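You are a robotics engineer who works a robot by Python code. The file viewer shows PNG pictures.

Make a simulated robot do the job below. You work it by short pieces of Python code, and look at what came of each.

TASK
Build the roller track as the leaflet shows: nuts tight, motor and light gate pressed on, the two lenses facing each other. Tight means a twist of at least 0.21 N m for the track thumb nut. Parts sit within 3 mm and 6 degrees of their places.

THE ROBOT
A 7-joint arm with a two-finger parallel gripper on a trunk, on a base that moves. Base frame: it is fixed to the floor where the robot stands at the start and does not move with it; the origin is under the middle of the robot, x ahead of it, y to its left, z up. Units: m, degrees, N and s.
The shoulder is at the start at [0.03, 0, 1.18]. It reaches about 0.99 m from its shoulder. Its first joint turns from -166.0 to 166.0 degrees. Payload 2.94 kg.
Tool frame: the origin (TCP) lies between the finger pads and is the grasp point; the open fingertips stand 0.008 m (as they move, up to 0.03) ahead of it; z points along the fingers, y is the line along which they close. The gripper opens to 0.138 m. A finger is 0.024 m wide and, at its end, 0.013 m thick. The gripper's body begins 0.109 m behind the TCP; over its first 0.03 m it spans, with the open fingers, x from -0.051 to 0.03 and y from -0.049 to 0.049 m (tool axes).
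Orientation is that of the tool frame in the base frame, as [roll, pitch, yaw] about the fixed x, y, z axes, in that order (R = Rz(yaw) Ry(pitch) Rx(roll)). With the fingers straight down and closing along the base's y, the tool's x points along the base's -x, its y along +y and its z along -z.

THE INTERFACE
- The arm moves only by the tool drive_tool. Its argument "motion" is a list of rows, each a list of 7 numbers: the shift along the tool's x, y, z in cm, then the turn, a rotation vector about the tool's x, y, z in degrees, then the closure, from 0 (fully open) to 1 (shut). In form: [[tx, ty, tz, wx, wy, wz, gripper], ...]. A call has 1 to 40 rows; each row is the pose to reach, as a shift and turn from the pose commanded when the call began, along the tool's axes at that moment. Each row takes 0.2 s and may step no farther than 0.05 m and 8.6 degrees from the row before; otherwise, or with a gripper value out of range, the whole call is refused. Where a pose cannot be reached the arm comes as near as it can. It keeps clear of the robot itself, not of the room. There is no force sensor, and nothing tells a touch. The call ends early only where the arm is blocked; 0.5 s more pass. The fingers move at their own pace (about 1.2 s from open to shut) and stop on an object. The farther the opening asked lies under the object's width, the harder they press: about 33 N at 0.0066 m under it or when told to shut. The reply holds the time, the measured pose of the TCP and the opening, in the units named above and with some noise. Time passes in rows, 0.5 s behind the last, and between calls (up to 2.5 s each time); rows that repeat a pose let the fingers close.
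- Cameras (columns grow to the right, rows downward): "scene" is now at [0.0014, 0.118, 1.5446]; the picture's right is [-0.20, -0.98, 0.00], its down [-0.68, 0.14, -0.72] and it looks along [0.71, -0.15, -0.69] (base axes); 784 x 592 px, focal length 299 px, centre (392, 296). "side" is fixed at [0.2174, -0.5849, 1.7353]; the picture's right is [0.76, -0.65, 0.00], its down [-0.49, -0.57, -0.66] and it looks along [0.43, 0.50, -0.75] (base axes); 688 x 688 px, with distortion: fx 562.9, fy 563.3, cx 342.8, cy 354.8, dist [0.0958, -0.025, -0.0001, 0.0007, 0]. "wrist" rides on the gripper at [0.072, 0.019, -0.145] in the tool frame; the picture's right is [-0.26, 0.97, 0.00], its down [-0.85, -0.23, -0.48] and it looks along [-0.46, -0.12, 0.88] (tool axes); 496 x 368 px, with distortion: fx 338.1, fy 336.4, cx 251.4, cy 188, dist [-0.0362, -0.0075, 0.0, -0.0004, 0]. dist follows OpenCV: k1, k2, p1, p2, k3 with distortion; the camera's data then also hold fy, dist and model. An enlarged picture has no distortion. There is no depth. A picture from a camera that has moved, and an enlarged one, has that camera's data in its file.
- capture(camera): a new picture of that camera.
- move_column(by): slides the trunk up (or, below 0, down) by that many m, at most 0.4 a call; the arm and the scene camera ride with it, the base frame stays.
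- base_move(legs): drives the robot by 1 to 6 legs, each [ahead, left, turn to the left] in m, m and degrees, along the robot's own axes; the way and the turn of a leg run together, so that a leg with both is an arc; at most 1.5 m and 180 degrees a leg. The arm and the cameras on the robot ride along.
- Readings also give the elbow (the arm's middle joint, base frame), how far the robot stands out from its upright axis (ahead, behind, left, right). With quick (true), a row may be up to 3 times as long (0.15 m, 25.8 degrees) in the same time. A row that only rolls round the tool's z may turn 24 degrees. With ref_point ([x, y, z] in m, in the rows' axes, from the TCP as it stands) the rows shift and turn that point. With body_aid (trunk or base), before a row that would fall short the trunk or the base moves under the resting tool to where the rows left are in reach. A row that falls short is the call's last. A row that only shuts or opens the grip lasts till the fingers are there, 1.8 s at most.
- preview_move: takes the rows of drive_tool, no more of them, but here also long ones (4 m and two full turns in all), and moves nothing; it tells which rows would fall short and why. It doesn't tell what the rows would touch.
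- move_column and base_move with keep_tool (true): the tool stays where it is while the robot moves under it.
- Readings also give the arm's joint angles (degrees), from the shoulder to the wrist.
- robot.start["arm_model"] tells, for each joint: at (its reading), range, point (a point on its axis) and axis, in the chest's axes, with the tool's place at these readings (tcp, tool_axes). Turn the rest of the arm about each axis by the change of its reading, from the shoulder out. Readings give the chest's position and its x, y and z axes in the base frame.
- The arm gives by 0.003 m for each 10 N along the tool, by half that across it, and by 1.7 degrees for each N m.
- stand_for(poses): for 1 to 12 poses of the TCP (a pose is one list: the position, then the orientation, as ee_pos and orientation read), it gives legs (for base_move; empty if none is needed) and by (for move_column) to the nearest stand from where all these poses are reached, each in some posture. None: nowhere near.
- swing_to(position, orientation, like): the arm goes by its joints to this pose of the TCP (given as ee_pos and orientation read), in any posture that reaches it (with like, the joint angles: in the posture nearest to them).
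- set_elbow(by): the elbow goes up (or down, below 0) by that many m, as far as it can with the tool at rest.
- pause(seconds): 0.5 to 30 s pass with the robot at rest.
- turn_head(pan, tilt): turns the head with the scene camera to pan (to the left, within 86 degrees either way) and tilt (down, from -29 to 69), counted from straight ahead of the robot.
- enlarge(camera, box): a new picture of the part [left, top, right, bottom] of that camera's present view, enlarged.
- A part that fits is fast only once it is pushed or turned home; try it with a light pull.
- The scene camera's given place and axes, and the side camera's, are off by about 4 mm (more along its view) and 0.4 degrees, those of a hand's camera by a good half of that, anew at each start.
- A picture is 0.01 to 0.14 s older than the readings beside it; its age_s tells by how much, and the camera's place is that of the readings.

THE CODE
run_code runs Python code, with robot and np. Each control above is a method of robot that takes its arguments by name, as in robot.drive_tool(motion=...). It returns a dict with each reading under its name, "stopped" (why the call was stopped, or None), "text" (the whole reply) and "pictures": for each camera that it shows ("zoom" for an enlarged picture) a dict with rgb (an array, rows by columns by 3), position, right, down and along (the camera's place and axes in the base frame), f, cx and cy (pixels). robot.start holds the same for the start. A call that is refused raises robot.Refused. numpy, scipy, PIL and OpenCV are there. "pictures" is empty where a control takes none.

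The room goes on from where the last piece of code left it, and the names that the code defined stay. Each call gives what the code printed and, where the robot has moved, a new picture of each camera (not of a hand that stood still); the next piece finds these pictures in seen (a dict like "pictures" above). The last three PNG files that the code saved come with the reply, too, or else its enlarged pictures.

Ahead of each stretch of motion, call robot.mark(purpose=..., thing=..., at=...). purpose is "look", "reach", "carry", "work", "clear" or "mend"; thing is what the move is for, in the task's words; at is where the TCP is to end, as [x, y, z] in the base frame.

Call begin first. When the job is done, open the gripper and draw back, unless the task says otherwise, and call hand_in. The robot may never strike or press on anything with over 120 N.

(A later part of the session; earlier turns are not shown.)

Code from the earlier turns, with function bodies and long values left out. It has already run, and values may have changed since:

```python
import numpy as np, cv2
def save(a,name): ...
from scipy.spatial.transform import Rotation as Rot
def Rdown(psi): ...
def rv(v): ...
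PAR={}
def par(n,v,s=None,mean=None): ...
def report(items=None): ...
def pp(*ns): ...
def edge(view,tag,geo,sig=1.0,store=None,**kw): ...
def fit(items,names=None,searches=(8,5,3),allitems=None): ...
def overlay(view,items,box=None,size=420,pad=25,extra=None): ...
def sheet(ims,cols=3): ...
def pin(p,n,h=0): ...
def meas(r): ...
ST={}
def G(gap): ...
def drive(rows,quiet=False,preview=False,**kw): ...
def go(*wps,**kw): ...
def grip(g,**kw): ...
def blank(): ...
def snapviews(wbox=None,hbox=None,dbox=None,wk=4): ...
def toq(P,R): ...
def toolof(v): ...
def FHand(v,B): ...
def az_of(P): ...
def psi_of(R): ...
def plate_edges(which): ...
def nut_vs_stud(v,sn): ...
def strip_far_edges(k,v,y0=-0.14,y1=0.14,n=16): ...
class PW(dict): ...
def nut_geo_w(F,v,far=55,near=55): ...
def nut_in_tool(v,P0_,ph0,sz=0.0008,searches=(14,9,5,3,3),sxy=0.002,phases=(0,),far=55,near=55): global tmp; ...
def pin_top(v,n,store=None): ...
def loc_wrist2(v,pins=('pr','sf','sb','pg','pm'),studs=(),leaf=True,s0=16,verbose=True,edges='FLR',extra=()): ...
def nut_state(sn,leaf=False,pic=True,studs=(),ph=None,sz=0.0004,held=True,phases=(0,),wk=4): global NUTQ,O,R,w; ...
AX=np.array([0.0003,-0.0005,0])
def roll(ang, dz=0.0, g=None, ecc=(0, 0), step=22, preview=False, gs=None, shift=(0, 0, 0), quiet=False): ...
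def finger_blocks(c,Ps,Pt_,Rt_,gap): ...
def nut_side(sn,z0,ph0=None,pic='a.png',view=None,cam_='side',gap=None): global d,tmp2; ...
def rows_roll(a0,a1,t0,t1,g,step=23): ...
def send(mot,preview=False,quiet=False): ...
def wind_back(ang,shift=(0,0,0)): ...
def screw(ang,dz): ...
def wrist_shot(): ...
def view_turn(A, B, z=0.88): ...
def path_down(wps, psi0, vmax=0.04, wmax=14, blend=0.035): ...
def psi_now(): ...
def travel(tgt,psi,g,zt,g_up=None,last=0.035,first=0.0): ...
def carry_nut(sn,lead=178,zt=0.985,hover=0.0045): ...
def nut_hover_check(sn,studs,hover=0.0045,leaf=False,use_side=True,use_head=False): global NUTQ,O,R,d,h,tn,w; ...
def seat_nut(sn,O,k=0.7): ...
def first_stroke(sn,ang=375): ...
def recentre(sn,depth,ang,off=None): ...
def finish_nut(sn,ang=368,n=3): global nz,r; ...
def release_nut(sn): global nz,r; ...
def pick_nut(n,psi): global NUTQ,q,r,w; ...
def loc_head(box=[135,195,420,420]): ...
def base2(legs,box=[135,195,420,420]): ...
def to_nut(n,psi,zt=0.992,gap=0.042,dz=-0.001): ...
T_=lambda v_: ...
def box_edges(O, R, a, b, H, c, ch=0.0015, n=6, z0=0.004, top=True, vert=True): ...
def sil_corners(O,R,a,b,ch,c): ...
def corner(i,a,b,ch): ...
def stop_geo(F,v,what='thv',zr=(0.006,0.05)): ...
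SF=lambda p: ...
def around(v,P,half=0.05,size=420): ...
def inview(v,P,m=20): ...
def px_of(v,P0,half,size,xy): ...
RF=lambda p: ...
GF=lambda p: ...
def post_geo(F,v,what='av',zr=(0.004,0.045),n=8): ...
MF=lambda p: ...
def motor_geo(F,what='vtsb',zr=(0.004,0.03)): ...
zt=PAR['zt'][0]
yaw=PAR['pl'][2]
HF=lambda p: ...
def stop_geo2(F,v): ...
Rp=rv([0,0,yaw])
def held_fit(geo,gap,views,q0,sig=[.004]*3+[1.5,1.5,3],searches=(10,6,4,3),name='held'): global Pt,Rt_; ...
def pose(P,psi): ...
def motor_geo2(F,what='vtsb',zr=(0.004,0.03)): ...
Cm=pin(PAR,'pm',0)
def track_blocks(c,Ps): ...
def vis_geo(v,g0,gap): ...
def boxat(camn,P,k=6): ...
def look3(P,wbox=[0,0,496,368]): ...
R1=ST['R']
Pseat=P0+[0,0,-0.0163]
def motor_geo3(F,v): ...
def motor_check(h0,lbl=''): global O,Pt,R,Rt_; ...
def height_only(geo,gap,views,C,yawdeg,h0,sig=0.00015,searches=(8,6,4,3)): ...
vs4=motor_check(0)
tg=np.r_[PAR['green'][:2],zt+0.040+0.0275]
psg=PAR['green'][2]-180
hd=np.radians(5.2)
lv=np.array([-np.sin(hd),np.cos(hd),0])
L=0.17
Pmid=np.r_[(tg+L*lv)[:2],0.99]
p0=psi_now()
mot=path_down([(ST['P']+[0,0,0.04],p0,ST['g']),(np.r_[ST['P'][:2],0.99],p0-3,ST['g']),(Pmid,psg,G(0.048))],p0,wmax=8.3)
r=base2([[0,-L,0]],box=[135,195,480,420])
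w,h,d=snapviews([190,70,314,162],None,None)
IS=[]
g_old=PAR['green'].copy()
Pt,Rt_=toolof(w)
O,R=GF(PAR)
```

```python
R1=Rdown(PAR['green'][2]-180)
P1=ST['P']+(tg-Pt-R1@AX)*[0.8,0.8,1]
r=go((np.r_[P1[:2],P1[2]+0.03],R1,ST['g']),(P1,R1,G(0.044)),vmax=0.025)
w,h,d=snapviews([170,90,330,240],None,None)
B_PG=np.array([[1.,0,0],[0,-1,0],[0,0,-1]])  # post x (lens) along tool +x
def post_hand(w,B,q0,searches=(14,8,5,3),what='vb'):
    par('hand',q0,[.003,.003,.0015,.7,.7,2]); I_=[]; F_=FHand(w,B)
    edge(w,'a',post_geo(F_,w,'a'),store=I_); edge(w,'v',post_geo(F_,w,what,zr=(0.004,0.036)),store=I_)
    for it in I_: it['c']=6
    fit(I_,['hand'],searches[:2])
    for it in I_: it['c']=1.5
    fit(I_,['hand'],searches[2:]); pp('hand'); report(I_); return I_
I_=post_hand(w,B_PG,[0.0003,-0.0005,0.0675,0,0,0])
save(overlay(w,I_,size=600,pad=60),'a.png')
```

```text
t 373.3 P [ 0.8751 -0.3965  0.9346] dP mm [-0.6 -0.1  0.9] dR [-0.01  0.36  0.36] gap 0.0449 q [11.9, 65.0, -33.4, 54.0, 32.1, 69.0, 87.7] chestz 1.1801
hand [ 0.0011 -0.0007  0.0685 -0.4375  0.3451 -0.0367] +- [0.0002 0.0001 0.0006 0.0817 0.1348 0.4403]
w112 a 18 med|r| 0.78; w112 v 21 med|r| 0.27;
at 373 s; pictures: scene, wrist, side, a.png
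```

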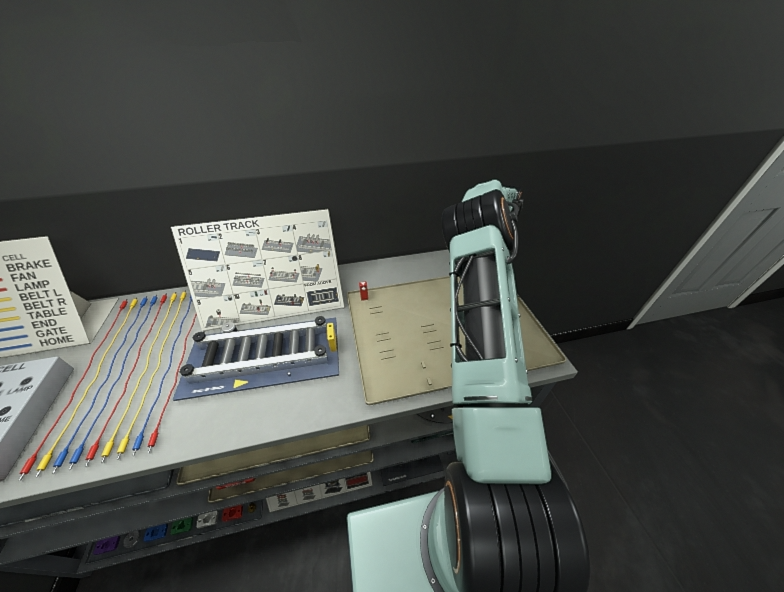

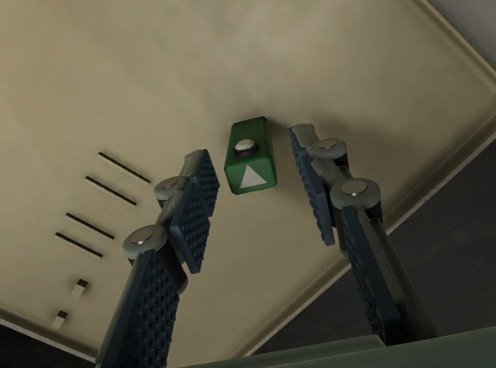

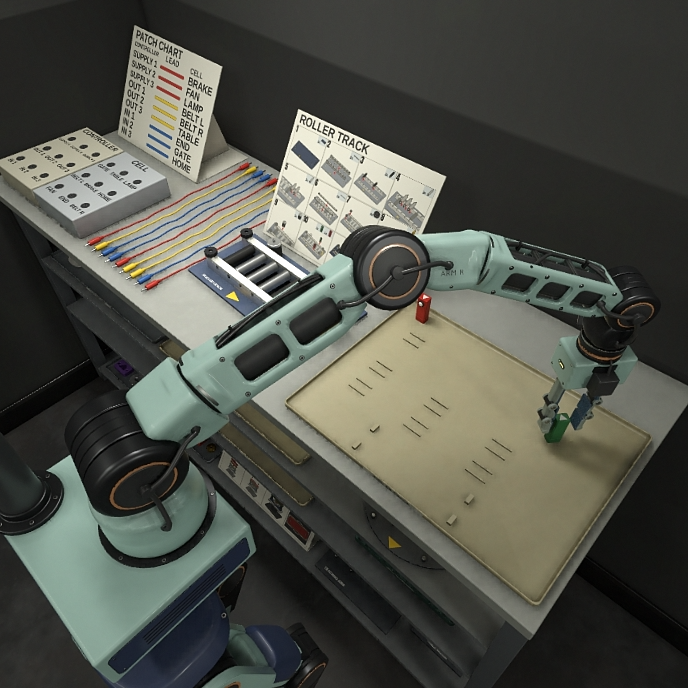

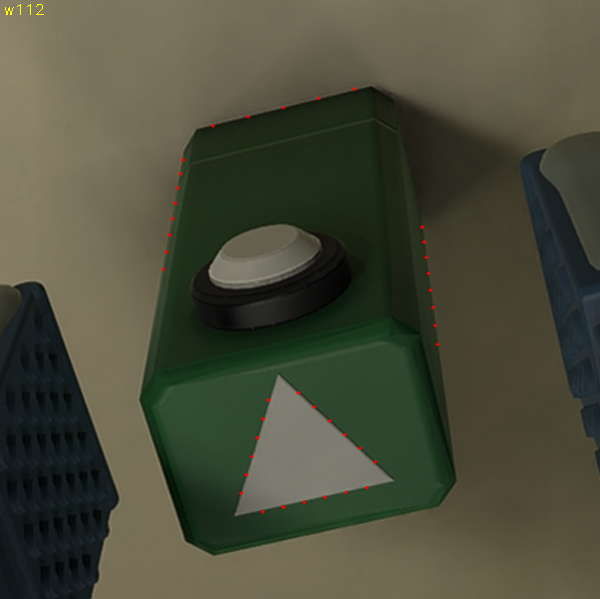

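```python
r=grip(1.0); assert 0.019<r['finger_gap']<0.027
Cg=pin(PAR,'pg',0); R1=Rdown(yaw); off=np.array([0.0008,-0.0005,0.0685])
robot.mark(purpose='carry',thing='green light gate post',at=[round(float(x),4) for x in Cg-R1@off])
tgt=Cg+[0,0,0.017]-R1@off+[-0.0004,0.0003,0]
r=travel(tgt,yaw,1.0,1.010,last=0.035,first=0.012)
def post_geo3(F,v):
    return post_geo(F,v,'avb',zr=(0.004,0.045) if v[0]!='w' else (0.004,0.036),n=10)
def post_check(C,B,yawt,gap,wl,full=True):
    global Pt,Rt_,O,R
    w,h,d=look3(C+[0,0,0.04]); PAR['v_'+h][:]=PAR['v_h110']
    loc_wrist2(w,**wl); Pt,Rt_=toolof(w)
    par('hand',hp,[.002,.002,.0015,1,1,2]); F_=FHand(w,B); I_=[]
    edge(w,'m',vis_geo(w,post_geo3(F_,w),gap),store=I_); fit(I_,['hand'],(10,6,4,3))
    O,R=F_(PAR); print('tool',Pt,'cmd',ST['P'],'hand',PAR['hand'],'\nby wrist',np.round(Rp.T@(O-C)*1000,2),'rot',Rot.from_matrix(R@rv([0,0,-yawt])).as_rotvec(degrees=True))
    IH=held_fit(post_geo3,gap,[w,h,d],toq(O,R),sig=[.002,.002,.003]+[1.,1.,2],searches=(8,6,4,3))
    O,R=HF(PAR); print('bottom off (u,v,h) mm',np.round(Rp.T@(O-C)*1000,2),'rot',Rot.from_matrix(R@rv([0,0,-yawt])).as_rotvec(degrees=True))
    ims=[overlay(v,IH,size=600,pad=50) for v in [w,h,d] if any(i['view']==v for i in IH)]
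    save(sheet(ims,3),'a.png'); return w,h,d
hp=np.r_[off,0,0,0]; DONE={'sf','sb','pm','pg'}
WLG=dict(pins=(),studs=('BR',),edges='R')
vg0=post_check(Cg,B_PG,yaw+180,r['finger_gap'],WLG)
```

```text
t 374.1 P [ 0.8741 -0.3977  0.9348] dP mm [-1.6 -1.3  1.1] dR [ 0.05  0.44 -0.14] gap 0.0239 q [11.9, 65.0, -33.4, 54.0, 32.1, 69.0, 88.0] chestz 1.1801
psi -123.1 -> 3.5, rows 20
t 378.6 P [0.8162 0.1843 0.9565] dP mm [ 1.1  0.1 -0.1] dR [ 0.18  0.31 -0.03] gap 0.0239 q [-29.7, 58.3, -7.4, 56.4, 7.2, 65.8, 24.6]
w113 20 0 [ 0.0001 -0.0003 -0.0004 -0.0291  0.0058  0.1578] [0.0002 0.0002 0.0001]
w113 leaf 40 med|r| 0.18; w113 BRt 10 med|r| 0.33; w113 cB 24 med|r| 1.55; 
tool [0.8156 0.1852 0.9567] cmd [0.8151 0.1842 0.9566] hand [ 0.0003 -0.0006  0.0697  0.0865  0.2458 -0.1727] 
by wrist [ 0.48  1.47 15.92] rot [ 0.1565  0.4365 -0.034 ]
w113 h 33 med|r| 0.52; h113 h 32 med|r| 0.89; d113 h 20 med|r| 0.38; 
bottom off (u,v,h) mm [ 0.3   2.08 16.65] rot [0.5386 0.2854 0.1199]
at 379 s; pictures: scene, wrist, side, a.png
```

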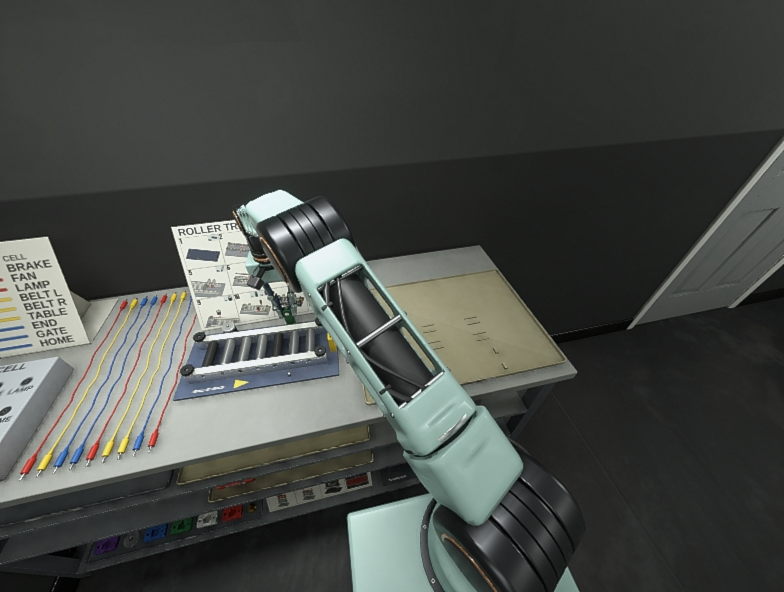

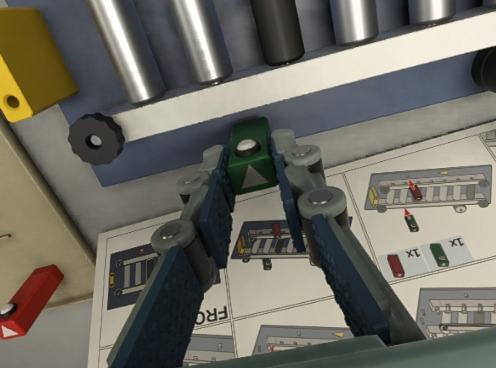

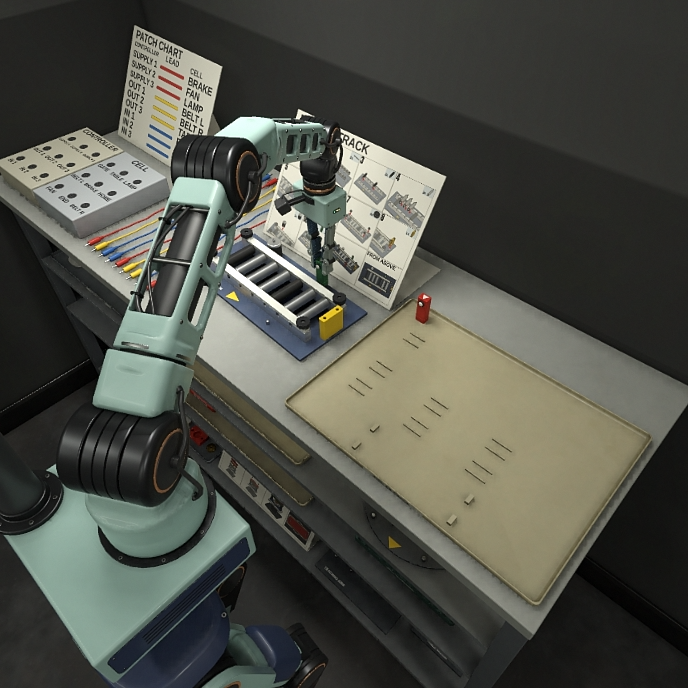

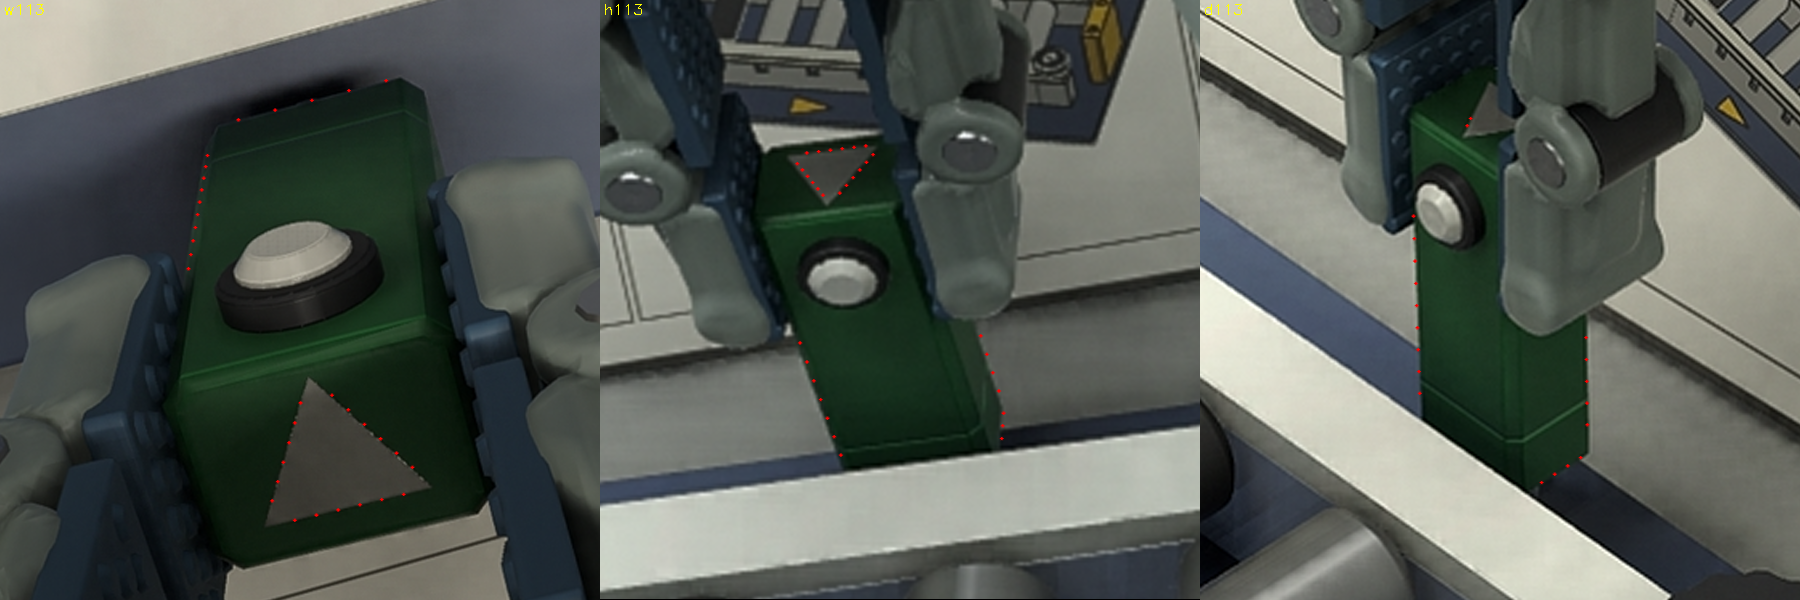

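```python
P0=ST['P']+Rp@np.array([-0.0003,-0.0015,0]); R1=ST['R']; Pseat=P0+[0,0,-0.0165]
r=drive([(P0+[0,0,-z],R1,1.0) for z in (0.001,0.003,0.006,0.009,0.012,0.0145,0.0165)])
hp=PAR['hand'].copy()
vg1=post_check(Cg,B_PG,yaw+180,r['finger_gap'],WLG)
height_only(post_geo3,0.0239,list(vg1[1:]),Cg,yaw+180,0.001);
```

```text
t 380.4 P [0.8142 0.1834 0.9417] dP mm [-0.7  0.7  1.6] dR [ 0.21 -0.09 -0.23] gap 0.0239 q [-29.9, 58.8, -7.4, 58.1, 7.2, 63.3, 24.6] chestz 1.1818
w114 17 0 [ 0.0008 -0.0002 -0.001  -0.2046 -0.0503  0.1799] [0.0002 0.0002 0.0001]
w114 leaf 34 med|r| 0.12; w114 BRt 10 med|r| 0.55; w114 cB 21 med|r| 1.68; 
tool [0.8144 0.1835 0.9418] cmd [0.8149 0.1827 0.9401] hand [ 0.0004 -0.0006  0.0699  0.0277  0.446  -0.3623] 
by wrist [-0.38 -0.13  0.75] rot [0.2485 0.1572 0.0866]
w114 h 28 med|r| 0.36; h114 h 24 med|r| 0.90; d114 h 12 med|r| 0.33; 
bottom off (u,v,h) mm [-0.57  0.05  1.83] rot [ 0.2304 -0.1623  0.1936]
h114 h 25 med|r| 0.33; d114 h 13 med|r| 0.10; 
height-only: off [-0.05  0.31  0.91] rot [   0.18    0.01 -176.41]
at 380 s; pictures: scene, wrist, side, a.png
```

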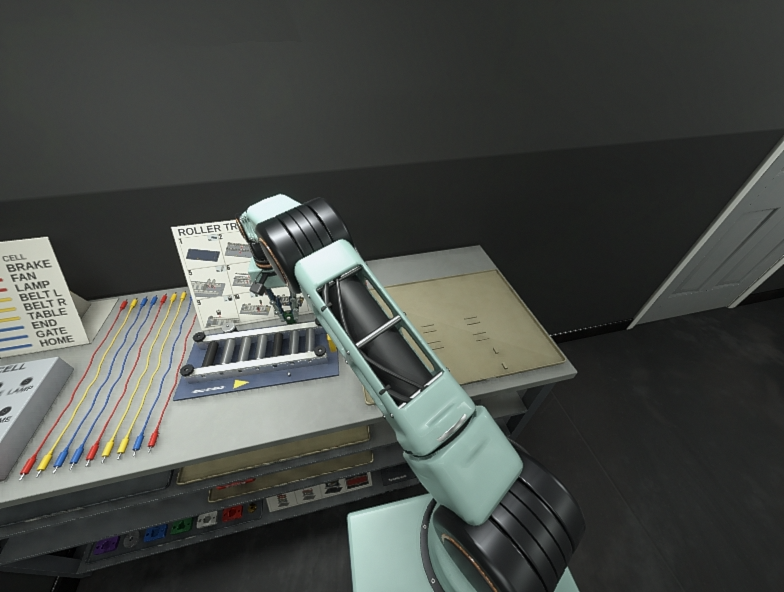

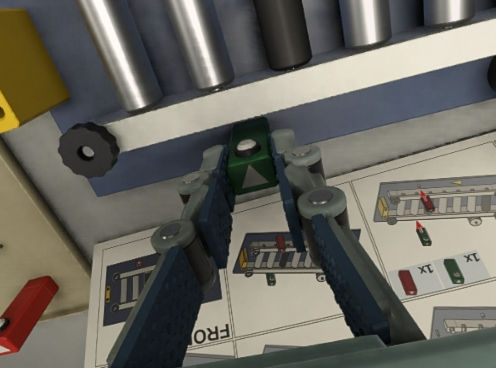

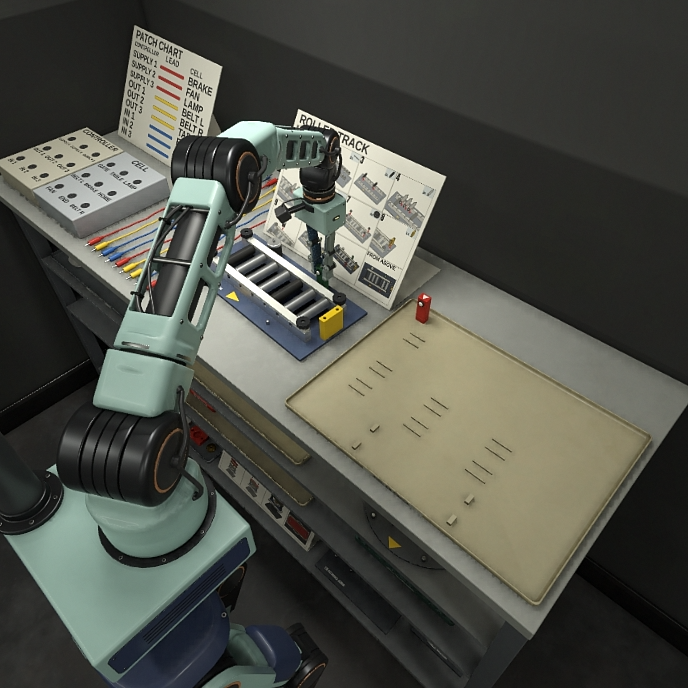

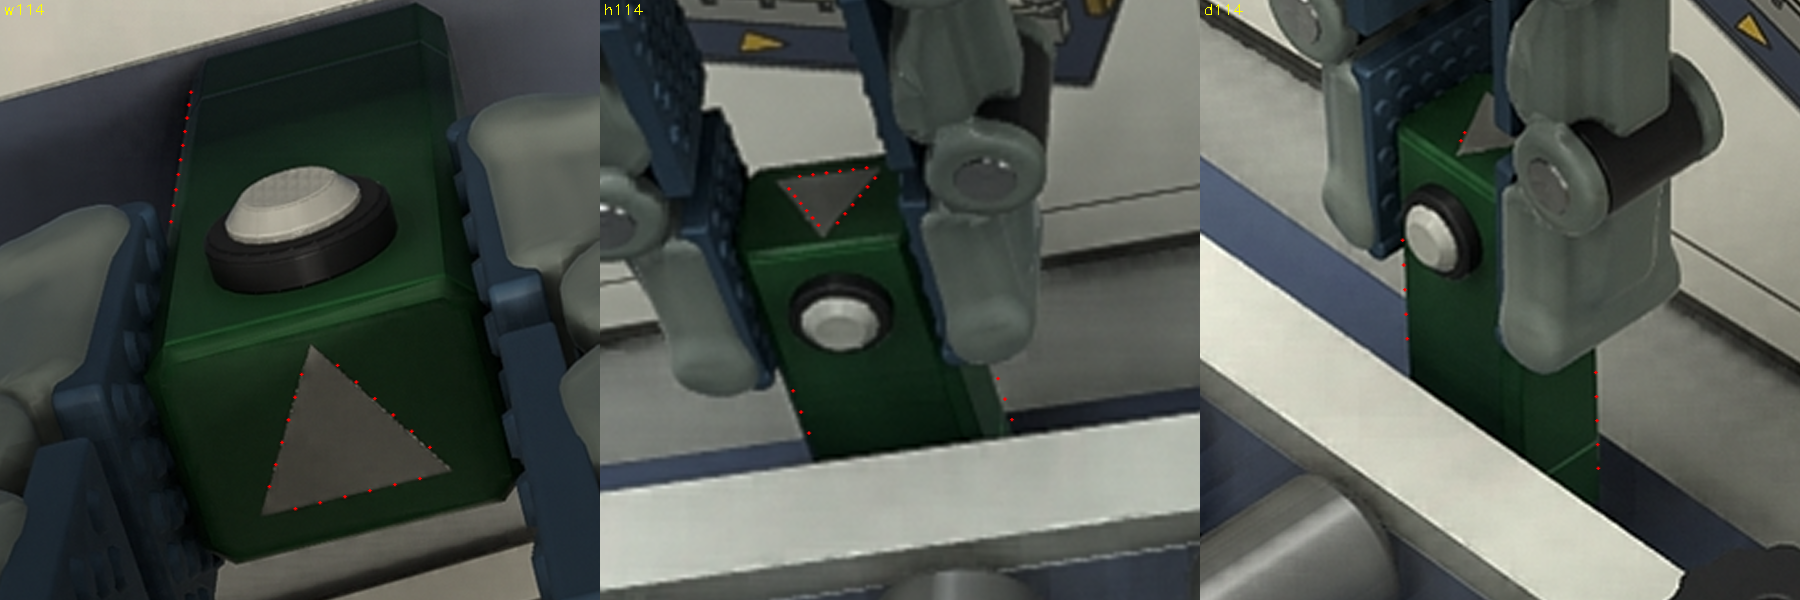

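```python
robot.mark(purpose='work',thing='green light gate post',at=[round(float(x),4) for x in Pseat])
r=drive([(Pseat+[0,0,-z],R1,1.0) for z in (0.003,0.006,0.008,0.010)])
vg2=post_check(Cg,B_PG,yaw+180,r['finger_gap'],WLG)
height_only(post_geo3,0.0239,list(vg2[1:]),Cg,yaw+180,0.0)
zseat=Pt[2]; print('pressed: tool z',zseat,'give',zseat-ST['P'][2])
r=drive([(np.r_[Pseat[:2],zseat+z],R1,1.0) for z in (-0.006,-0.002,0.001,0.003)])
vg3=post_check(Cg,B_PG,yaw+180,r['finger_gap'],WLG)
height_only(post_geo3,0.0239,list(vg3[1:]),Cg,yaw+180,0.0); print('pulled: tool z',Pt[2],'give',Pt[2]-ST['P'][2])
```

```text
t 381.3 P [0.8144 0.1842 0.9406] dP mm [-0.5  1.5 10.5] dR [-0.09 -0.11 -0.03] gap 0.0239 q [-29.9, 59.4, -7.4, 57.2, 7.1, 63.7, 24.8] chestz 1.1831
w115 17 0 [ 0.0003 -0.0008 -0.0004 -0.0296 -0.1255  0.1088] [0.0002 0.0002 0.0001]
w115 leaf 34 med|r| 0.13; w115 BRt 10 med|r| 0.37; w115 cB 21 med|r| 1.84; 
tool [0.8149 0.1838 0.9404] cmd [0.8149 0.1827 0.9301] hand [ 0.0004 -0.0007  0.0699  0.178   0.4965 -0.2998] 
by wrist [-0.   -0.25 -0.67] rot [-0.1236  0.3424  0.055 ]
w115 h 28 med|r| 0.30; h115 h 23 med|r| 0.75; d115 h 12 med|r| 0.31; 
bottom off (u,v,h) mm [-0.17 -0.06  0.44] rot [-0.1331 -0.0031  0.1698]
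h115 h 24 med|r| 0.57; d115 h 13 med|r| 0.36; 
height-only: off [ 0.07  0.21 -0.01] rot [   0.17   -0.05 -175.52]
pressed: tool z 0.940356866342048 give 0.010285483204427015
t 382.5 P [0.8135 0.184  0.9435] dP mm [-1.4  1.3  0.1] dR [ 0.31 -0.18 -0.13] gap 0.0239 q [-29.9, 58.5, -7.3, 58.3, 7.1, 63.4, 24.6] chestz 1.1814
w116 16 0 [ 0.0013 -0.0007  0.0004 -0.0359 -0.1445 -0.0132] [0.0002 0.0002 0.0001]
w116 leaf 32 med|r| 0.15; w116 BRt 10 med|r| 0.26; w116 cB 21 med|r| 1.96; 
tool [0.8146 0.1835 0.9425] cmd [0.8149 0.1827 0.9434] hand [ 0.0005 -0.0007  0.0699  0.1437  0.5034 -0.4857] 
by wrist [-0.38 -0.3   1.53] rot [0.0125 0.3564 0.2686]
w116 h 28 med|r| 0.32; h116 h 24 med|r| 0.49; d116 h 13 med|r| 0.38; 
bottom off (u,v,h) mm [-0.39 -0.19  3.37] rot [-0.0822 -0.3827  0.3443]
h116 h 25 med|r| 0.21; d116 h 12 med|r| 0.22; 
height-only: off [-0.03  0.19  2.71] rot [   0.11   -0.   -176.27]
pulled: tool z 0.9425256324484956 give -0.00083123389355233
at 383 s; pictures: scene, wrist, side, a.png
```

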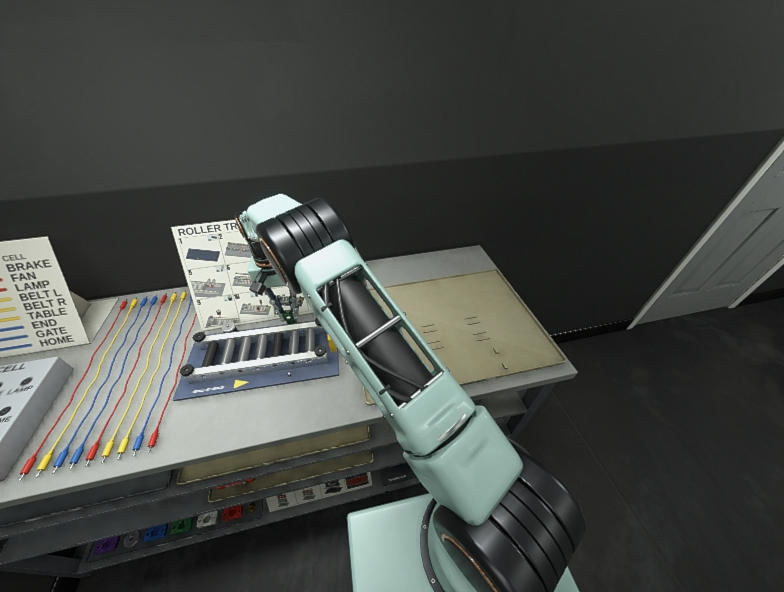

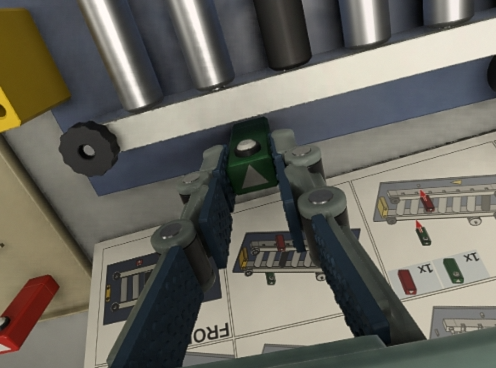

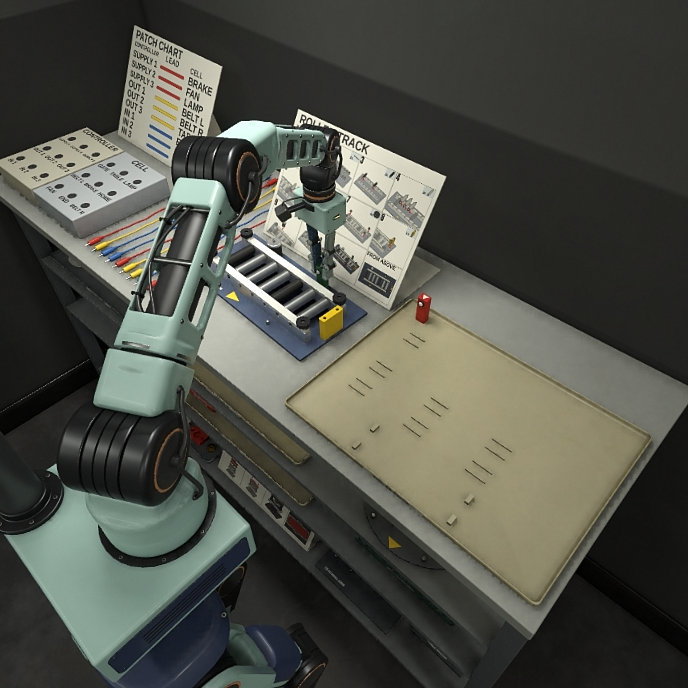

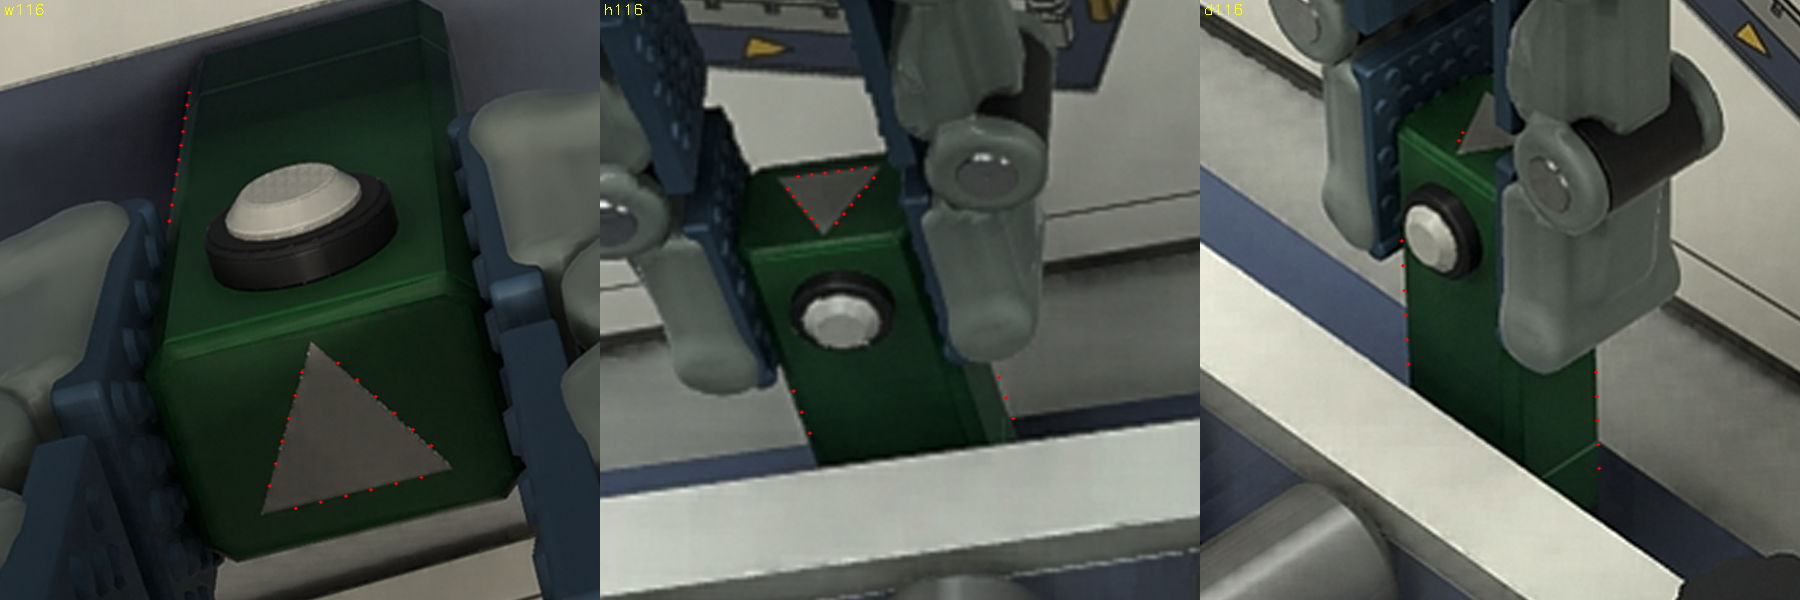

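```python
Ps=np.r_[Pseat[:2],zseat]
robot.mark(purpose='mend',thing='green light gate post',at=[round(float(x),4) for x in Ps])
r=drive([(Ps+[0,0,z],R1,1.0) for z in (0.007,0.012,0.016)])
vg4=post_check(Cg,B_PG,yaw+180,r['finger_gap'],WLG); blank()
```

```text
t 383.5 P [0.8129 0.1843 0.9557] dP mm [-2.   1.6 -0.7] dR [ 0.08  0.41 -0.23] gap 0.0239 q [-29.7, 57.9, -7.3, 57.2, 7.1, 65.6, 24.7] chestz 1.1814
w117 20 0 [ 0.001  -0.0021 -0.0005  0.1194 -0.0209 -0.0006] [0.0002 0.0002 0.0001]
w117 leaf 40 med|r| 0.15; w117 BRt 10 med|r| 0.46; w117 cB 23 med|r| 1.51; w117 peR 11 med|r| 0.00; 
tool [0.8124 0.1832 0.9559] cmd [0.8149 0.1827 0.9564] hand [ 0.0001 -0.0008  0.0701  0.2571  0.3004 -0.3365] 
by wrist [-3.07 -0.77 14.71] rot [-0.1862  0.7884  0.0818]
w117 h 33 med|r| 0.53; h117 h 30 med|r| 0.89; d117 h 17 med|r| 0.47; 
bottom off (u,v,h) mm [-3.41 -0.4  16.1 ] rot [-0.0608  0.5296  0.0567]
at 384 s; pictures: scene, wrist, side, a.png, z.png
```

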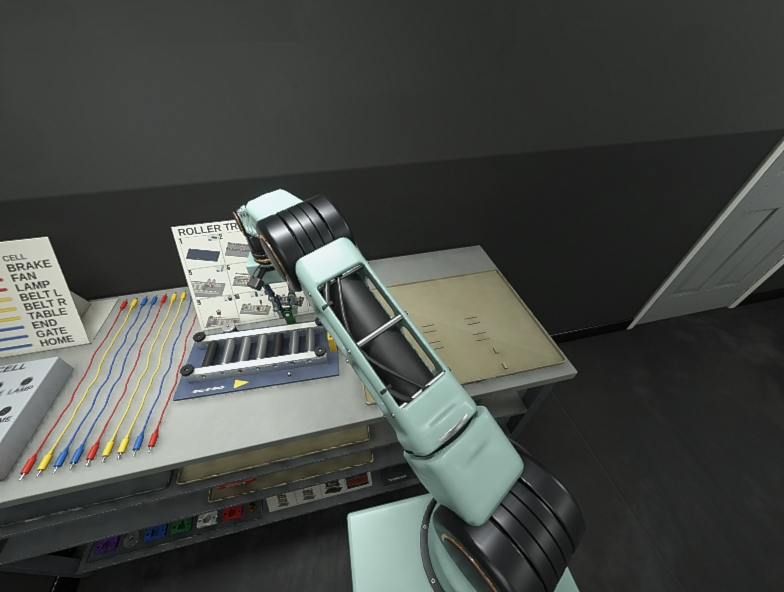

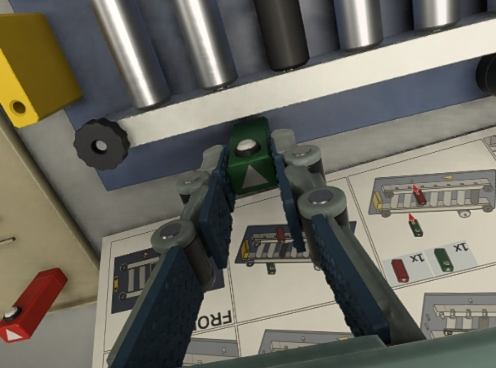

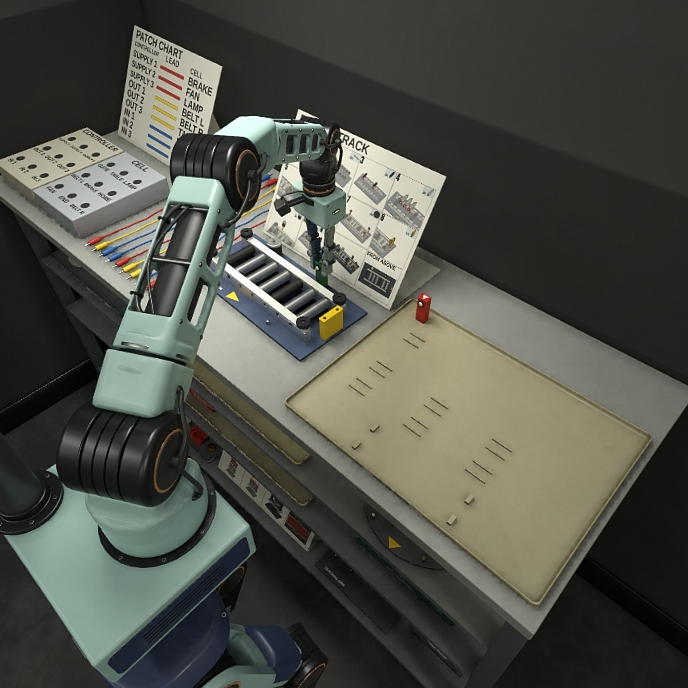

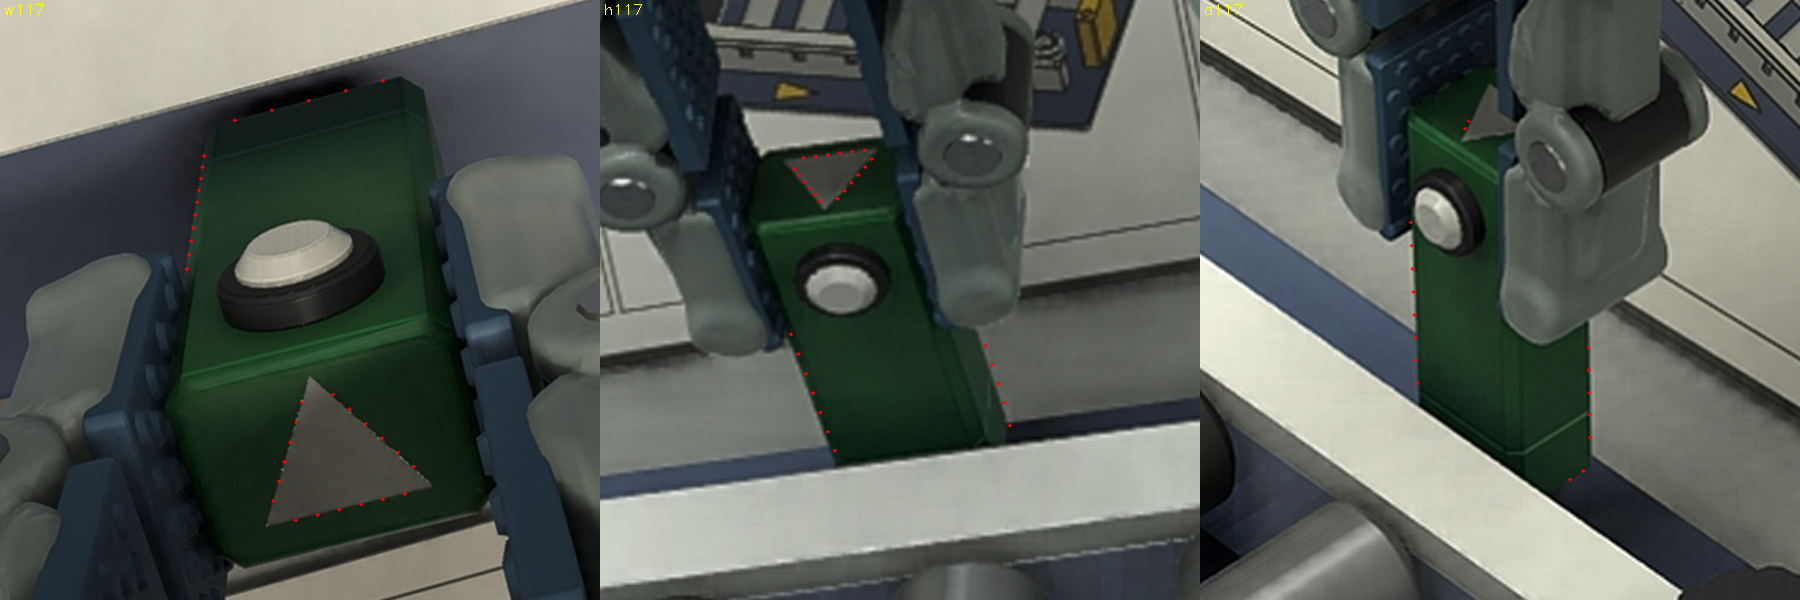

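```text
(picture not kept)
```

```python
Ps=Ps+Rp@np.array([0.0015,0.0002,0])
r=drive([(Ps+[0,0,z],R1,1.0) for z in (0.0145,0.013)])
vg5=post_check(Cg,B_PG,yaw+180,r['finger_gap'],WLG); blank()
```

```text
t 384.2 P [0.8131 0.1835 0.9533] dP mm [-3.3  0.5 -0.1] dR [ 0.08  0.41 -0.23] gap 0.0239 q [-29.7, 58.3, -7.3, 56.9, 7.1, 65.4, 24.7] chestz 1.1814
w118 19 0 [ 0.0011 -0.0003  0.0002 -0.1096 -0.0642  0.1154] [0.0002 0.0002 0.0001]
w118 leaf 38 med|r| 0.15; w118 BRt 10 med|r| 0.37; w118 cB 24 med|r| 1.79; 
tool [0.8144 0.1839 0.9535] cmd [0.8164 0.183  0.9534] hand [ 0.0001 -0.0008  0.0701  0.2458  0.2784 -0.4333] 
by wrist [-0.89 -0.16 12.34] rot [-0.1582  0.659   0.1851]
w118 h 33 med|r| 0.58; h118 h 30 med|r| 1.10; d118 h 18 med|r| 0.57; 
bottom off (u,v,h) mm [-1.27  0.34 13.95] rot [0.0536 0.3459 0.2987]
at 384 s; pictures: scene, wrist, side, a.png, z.png
```

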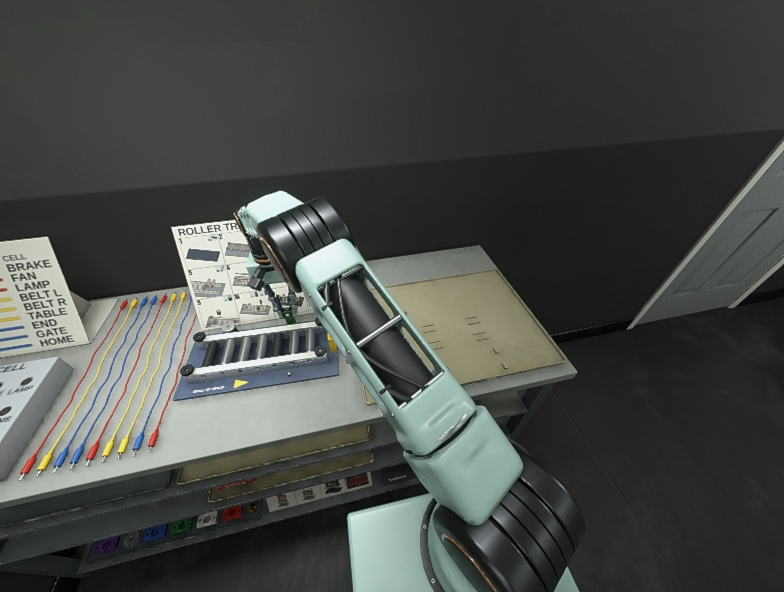

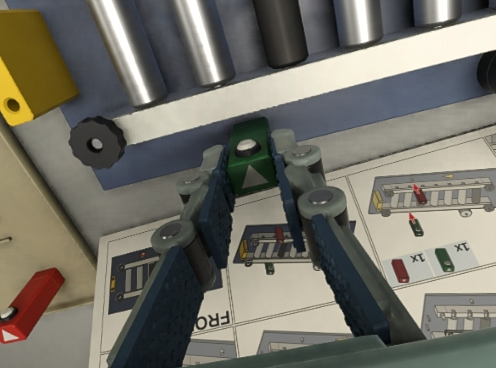

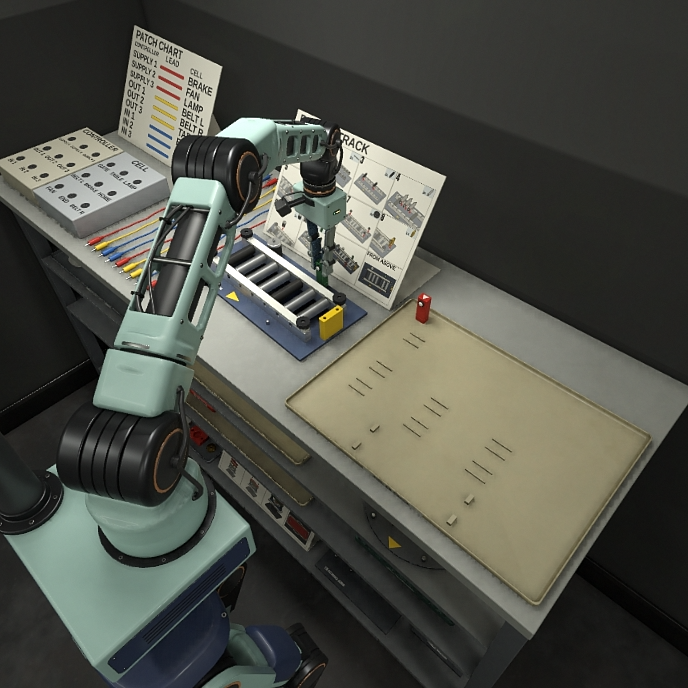

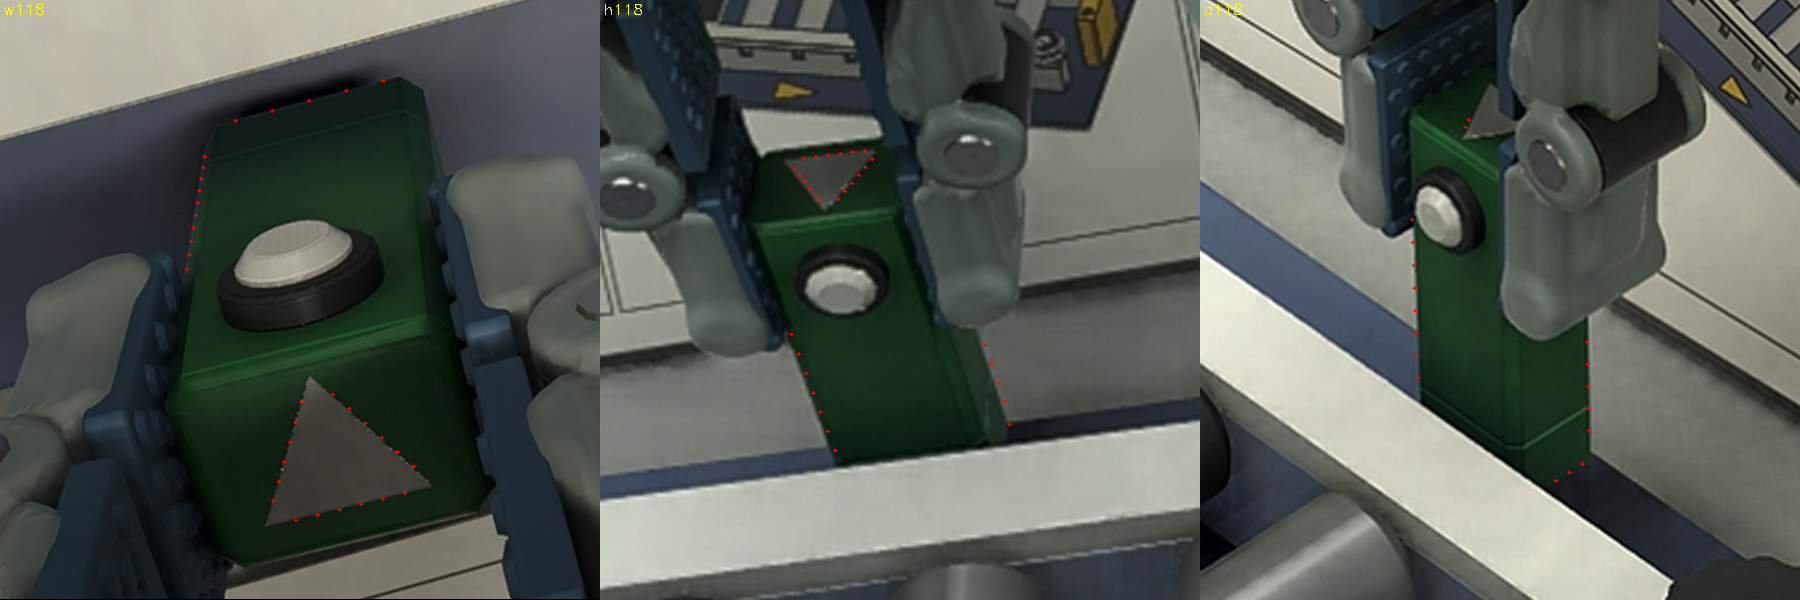

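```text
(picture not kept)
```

```python
robot.mark(purpose='work',thing='green light gate post',at=[round(float(x),4) for x in Ps])
Pc=np.r_[0.8152,0.1830,zseat]
rows=[(Ps+[0,0,z],R1,1.0) for z in (0.011,0.008)]+[(Pc+[0,0,z],R1,1.0) for z in (0.005,0.002,-0.001,-0.004,-0.007,-0.010,-0.012,-0.014)]
r=drive(rows)
vg6=post_check(Cg,B_PG,yaw+180,r['finger_gap'],WLG)
height_only(post_geo3,0.0239,list(vg6[1:]),Cg,yaw+180,0.0); print('pressed: tool z',Pt[2],'give',Pt[2]-ST['P'][2]); blank()
```

```text
t 386.4 P [0.8143 0.1829 0.9403] dP mm [-0.9 -0.1 13.9] dR [ 0.21 -0.19 -0.13] gap 0.0239 q [-29.8, 59.6, -7.3, 57.0, 7.0, 63.8, 24.8] chestz 1.1819
w119 17 0 [ 0.0009 -0.0008 -0.0002  0.0094 -0.0582  0.0846] [0.0002 0.0002 0.0001]
w119 leaf 34 med|r| 0.14; w119 BRt 10 med|r| 0.29; w119 cB 21 med|r| 1.84; 
tool [0.8149 0.1837 0.9403] cmd [0.8152 0.183  0.9264] hand [ 0.0004 -0.0008  0.0701  0.2446  0.5892 -0.2679] 
by wrist [ 0.05 -0.31 -0.91] rot [-0.145   0.3935  0.0281]
w119 h 28 med|r| 0.39; h119 h 23 med|r| 0.87; d119 h 12 med|r| 0.37; 
bottom off (u,v,h) mm [-0.14 -0.1   0.66] rot [-0.1768 -0.129   0.1199]
h119 h 24 med|r| 1.32; d119 h 12 med|r| 0.30; 
height-only: off [0.08 0.2  0.59] rot [   0.13   -0.07 -174.83]
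pressed: tool z 0.940311697159474 give 0.0139548308174261
at 386 s; pictures: scene, wrist, side, a.png, z.png
```

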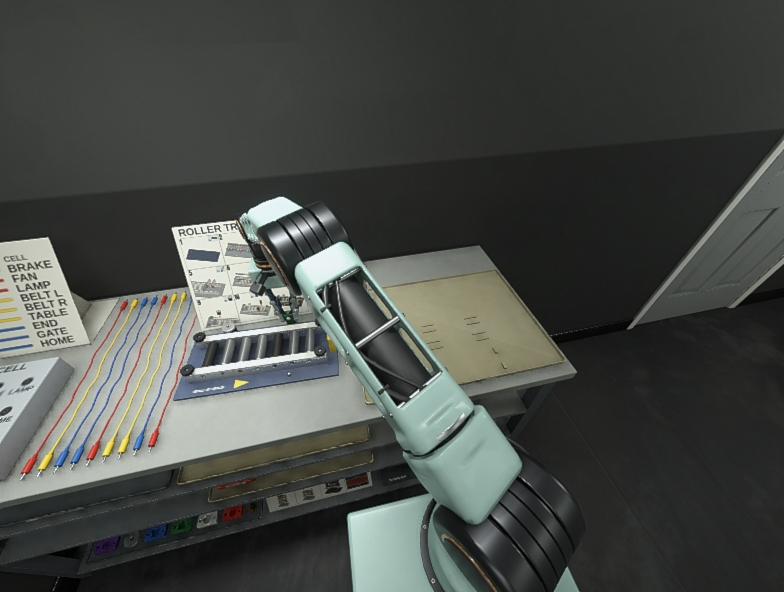

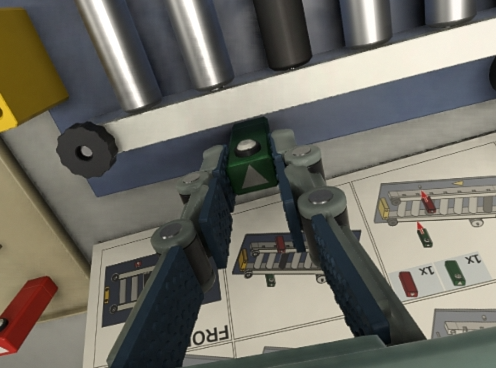

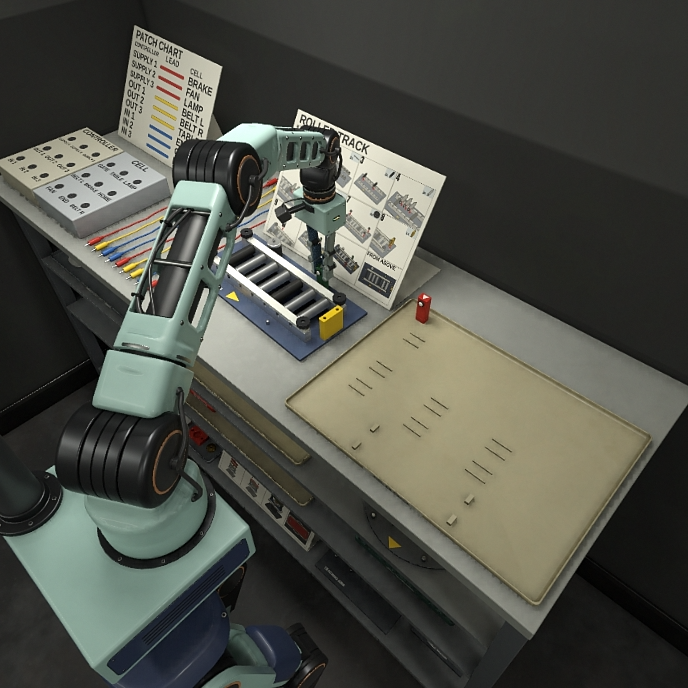

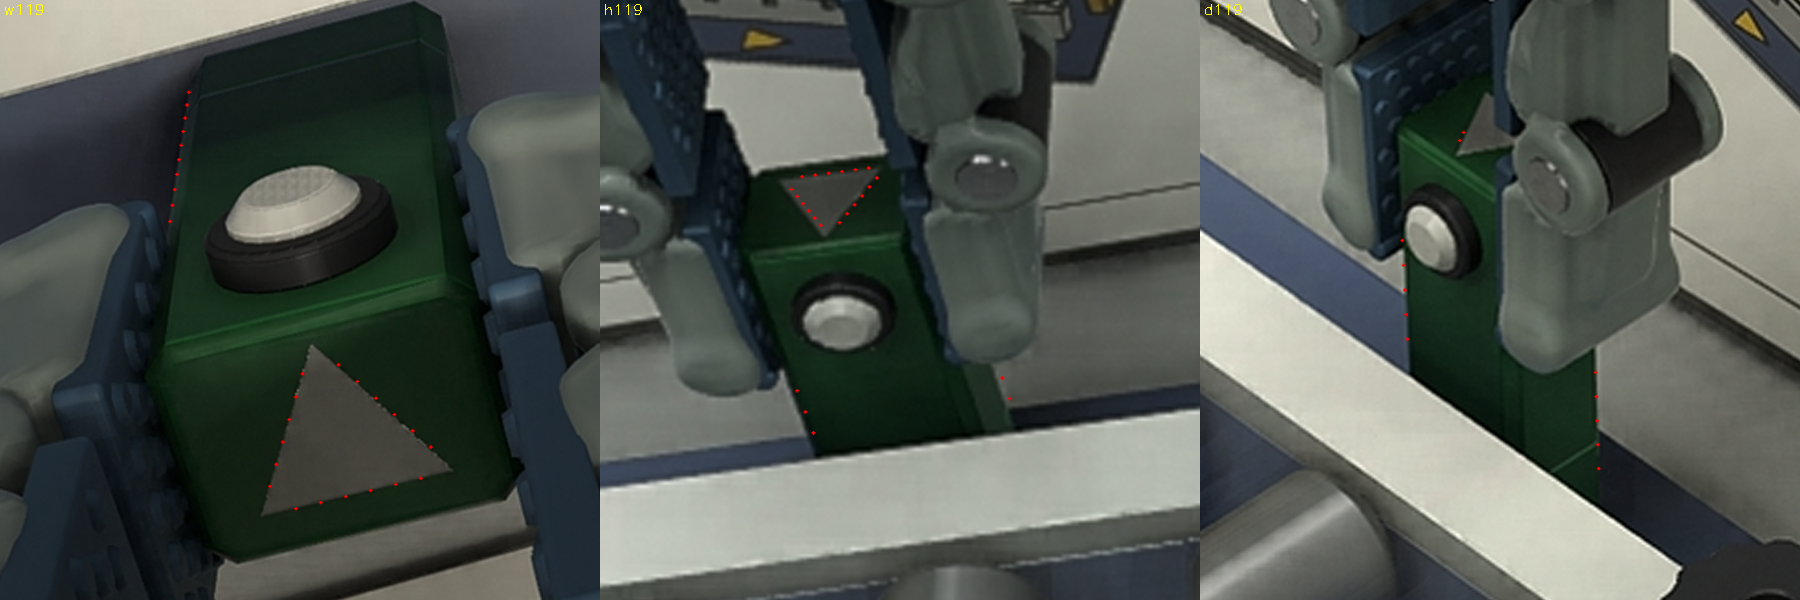

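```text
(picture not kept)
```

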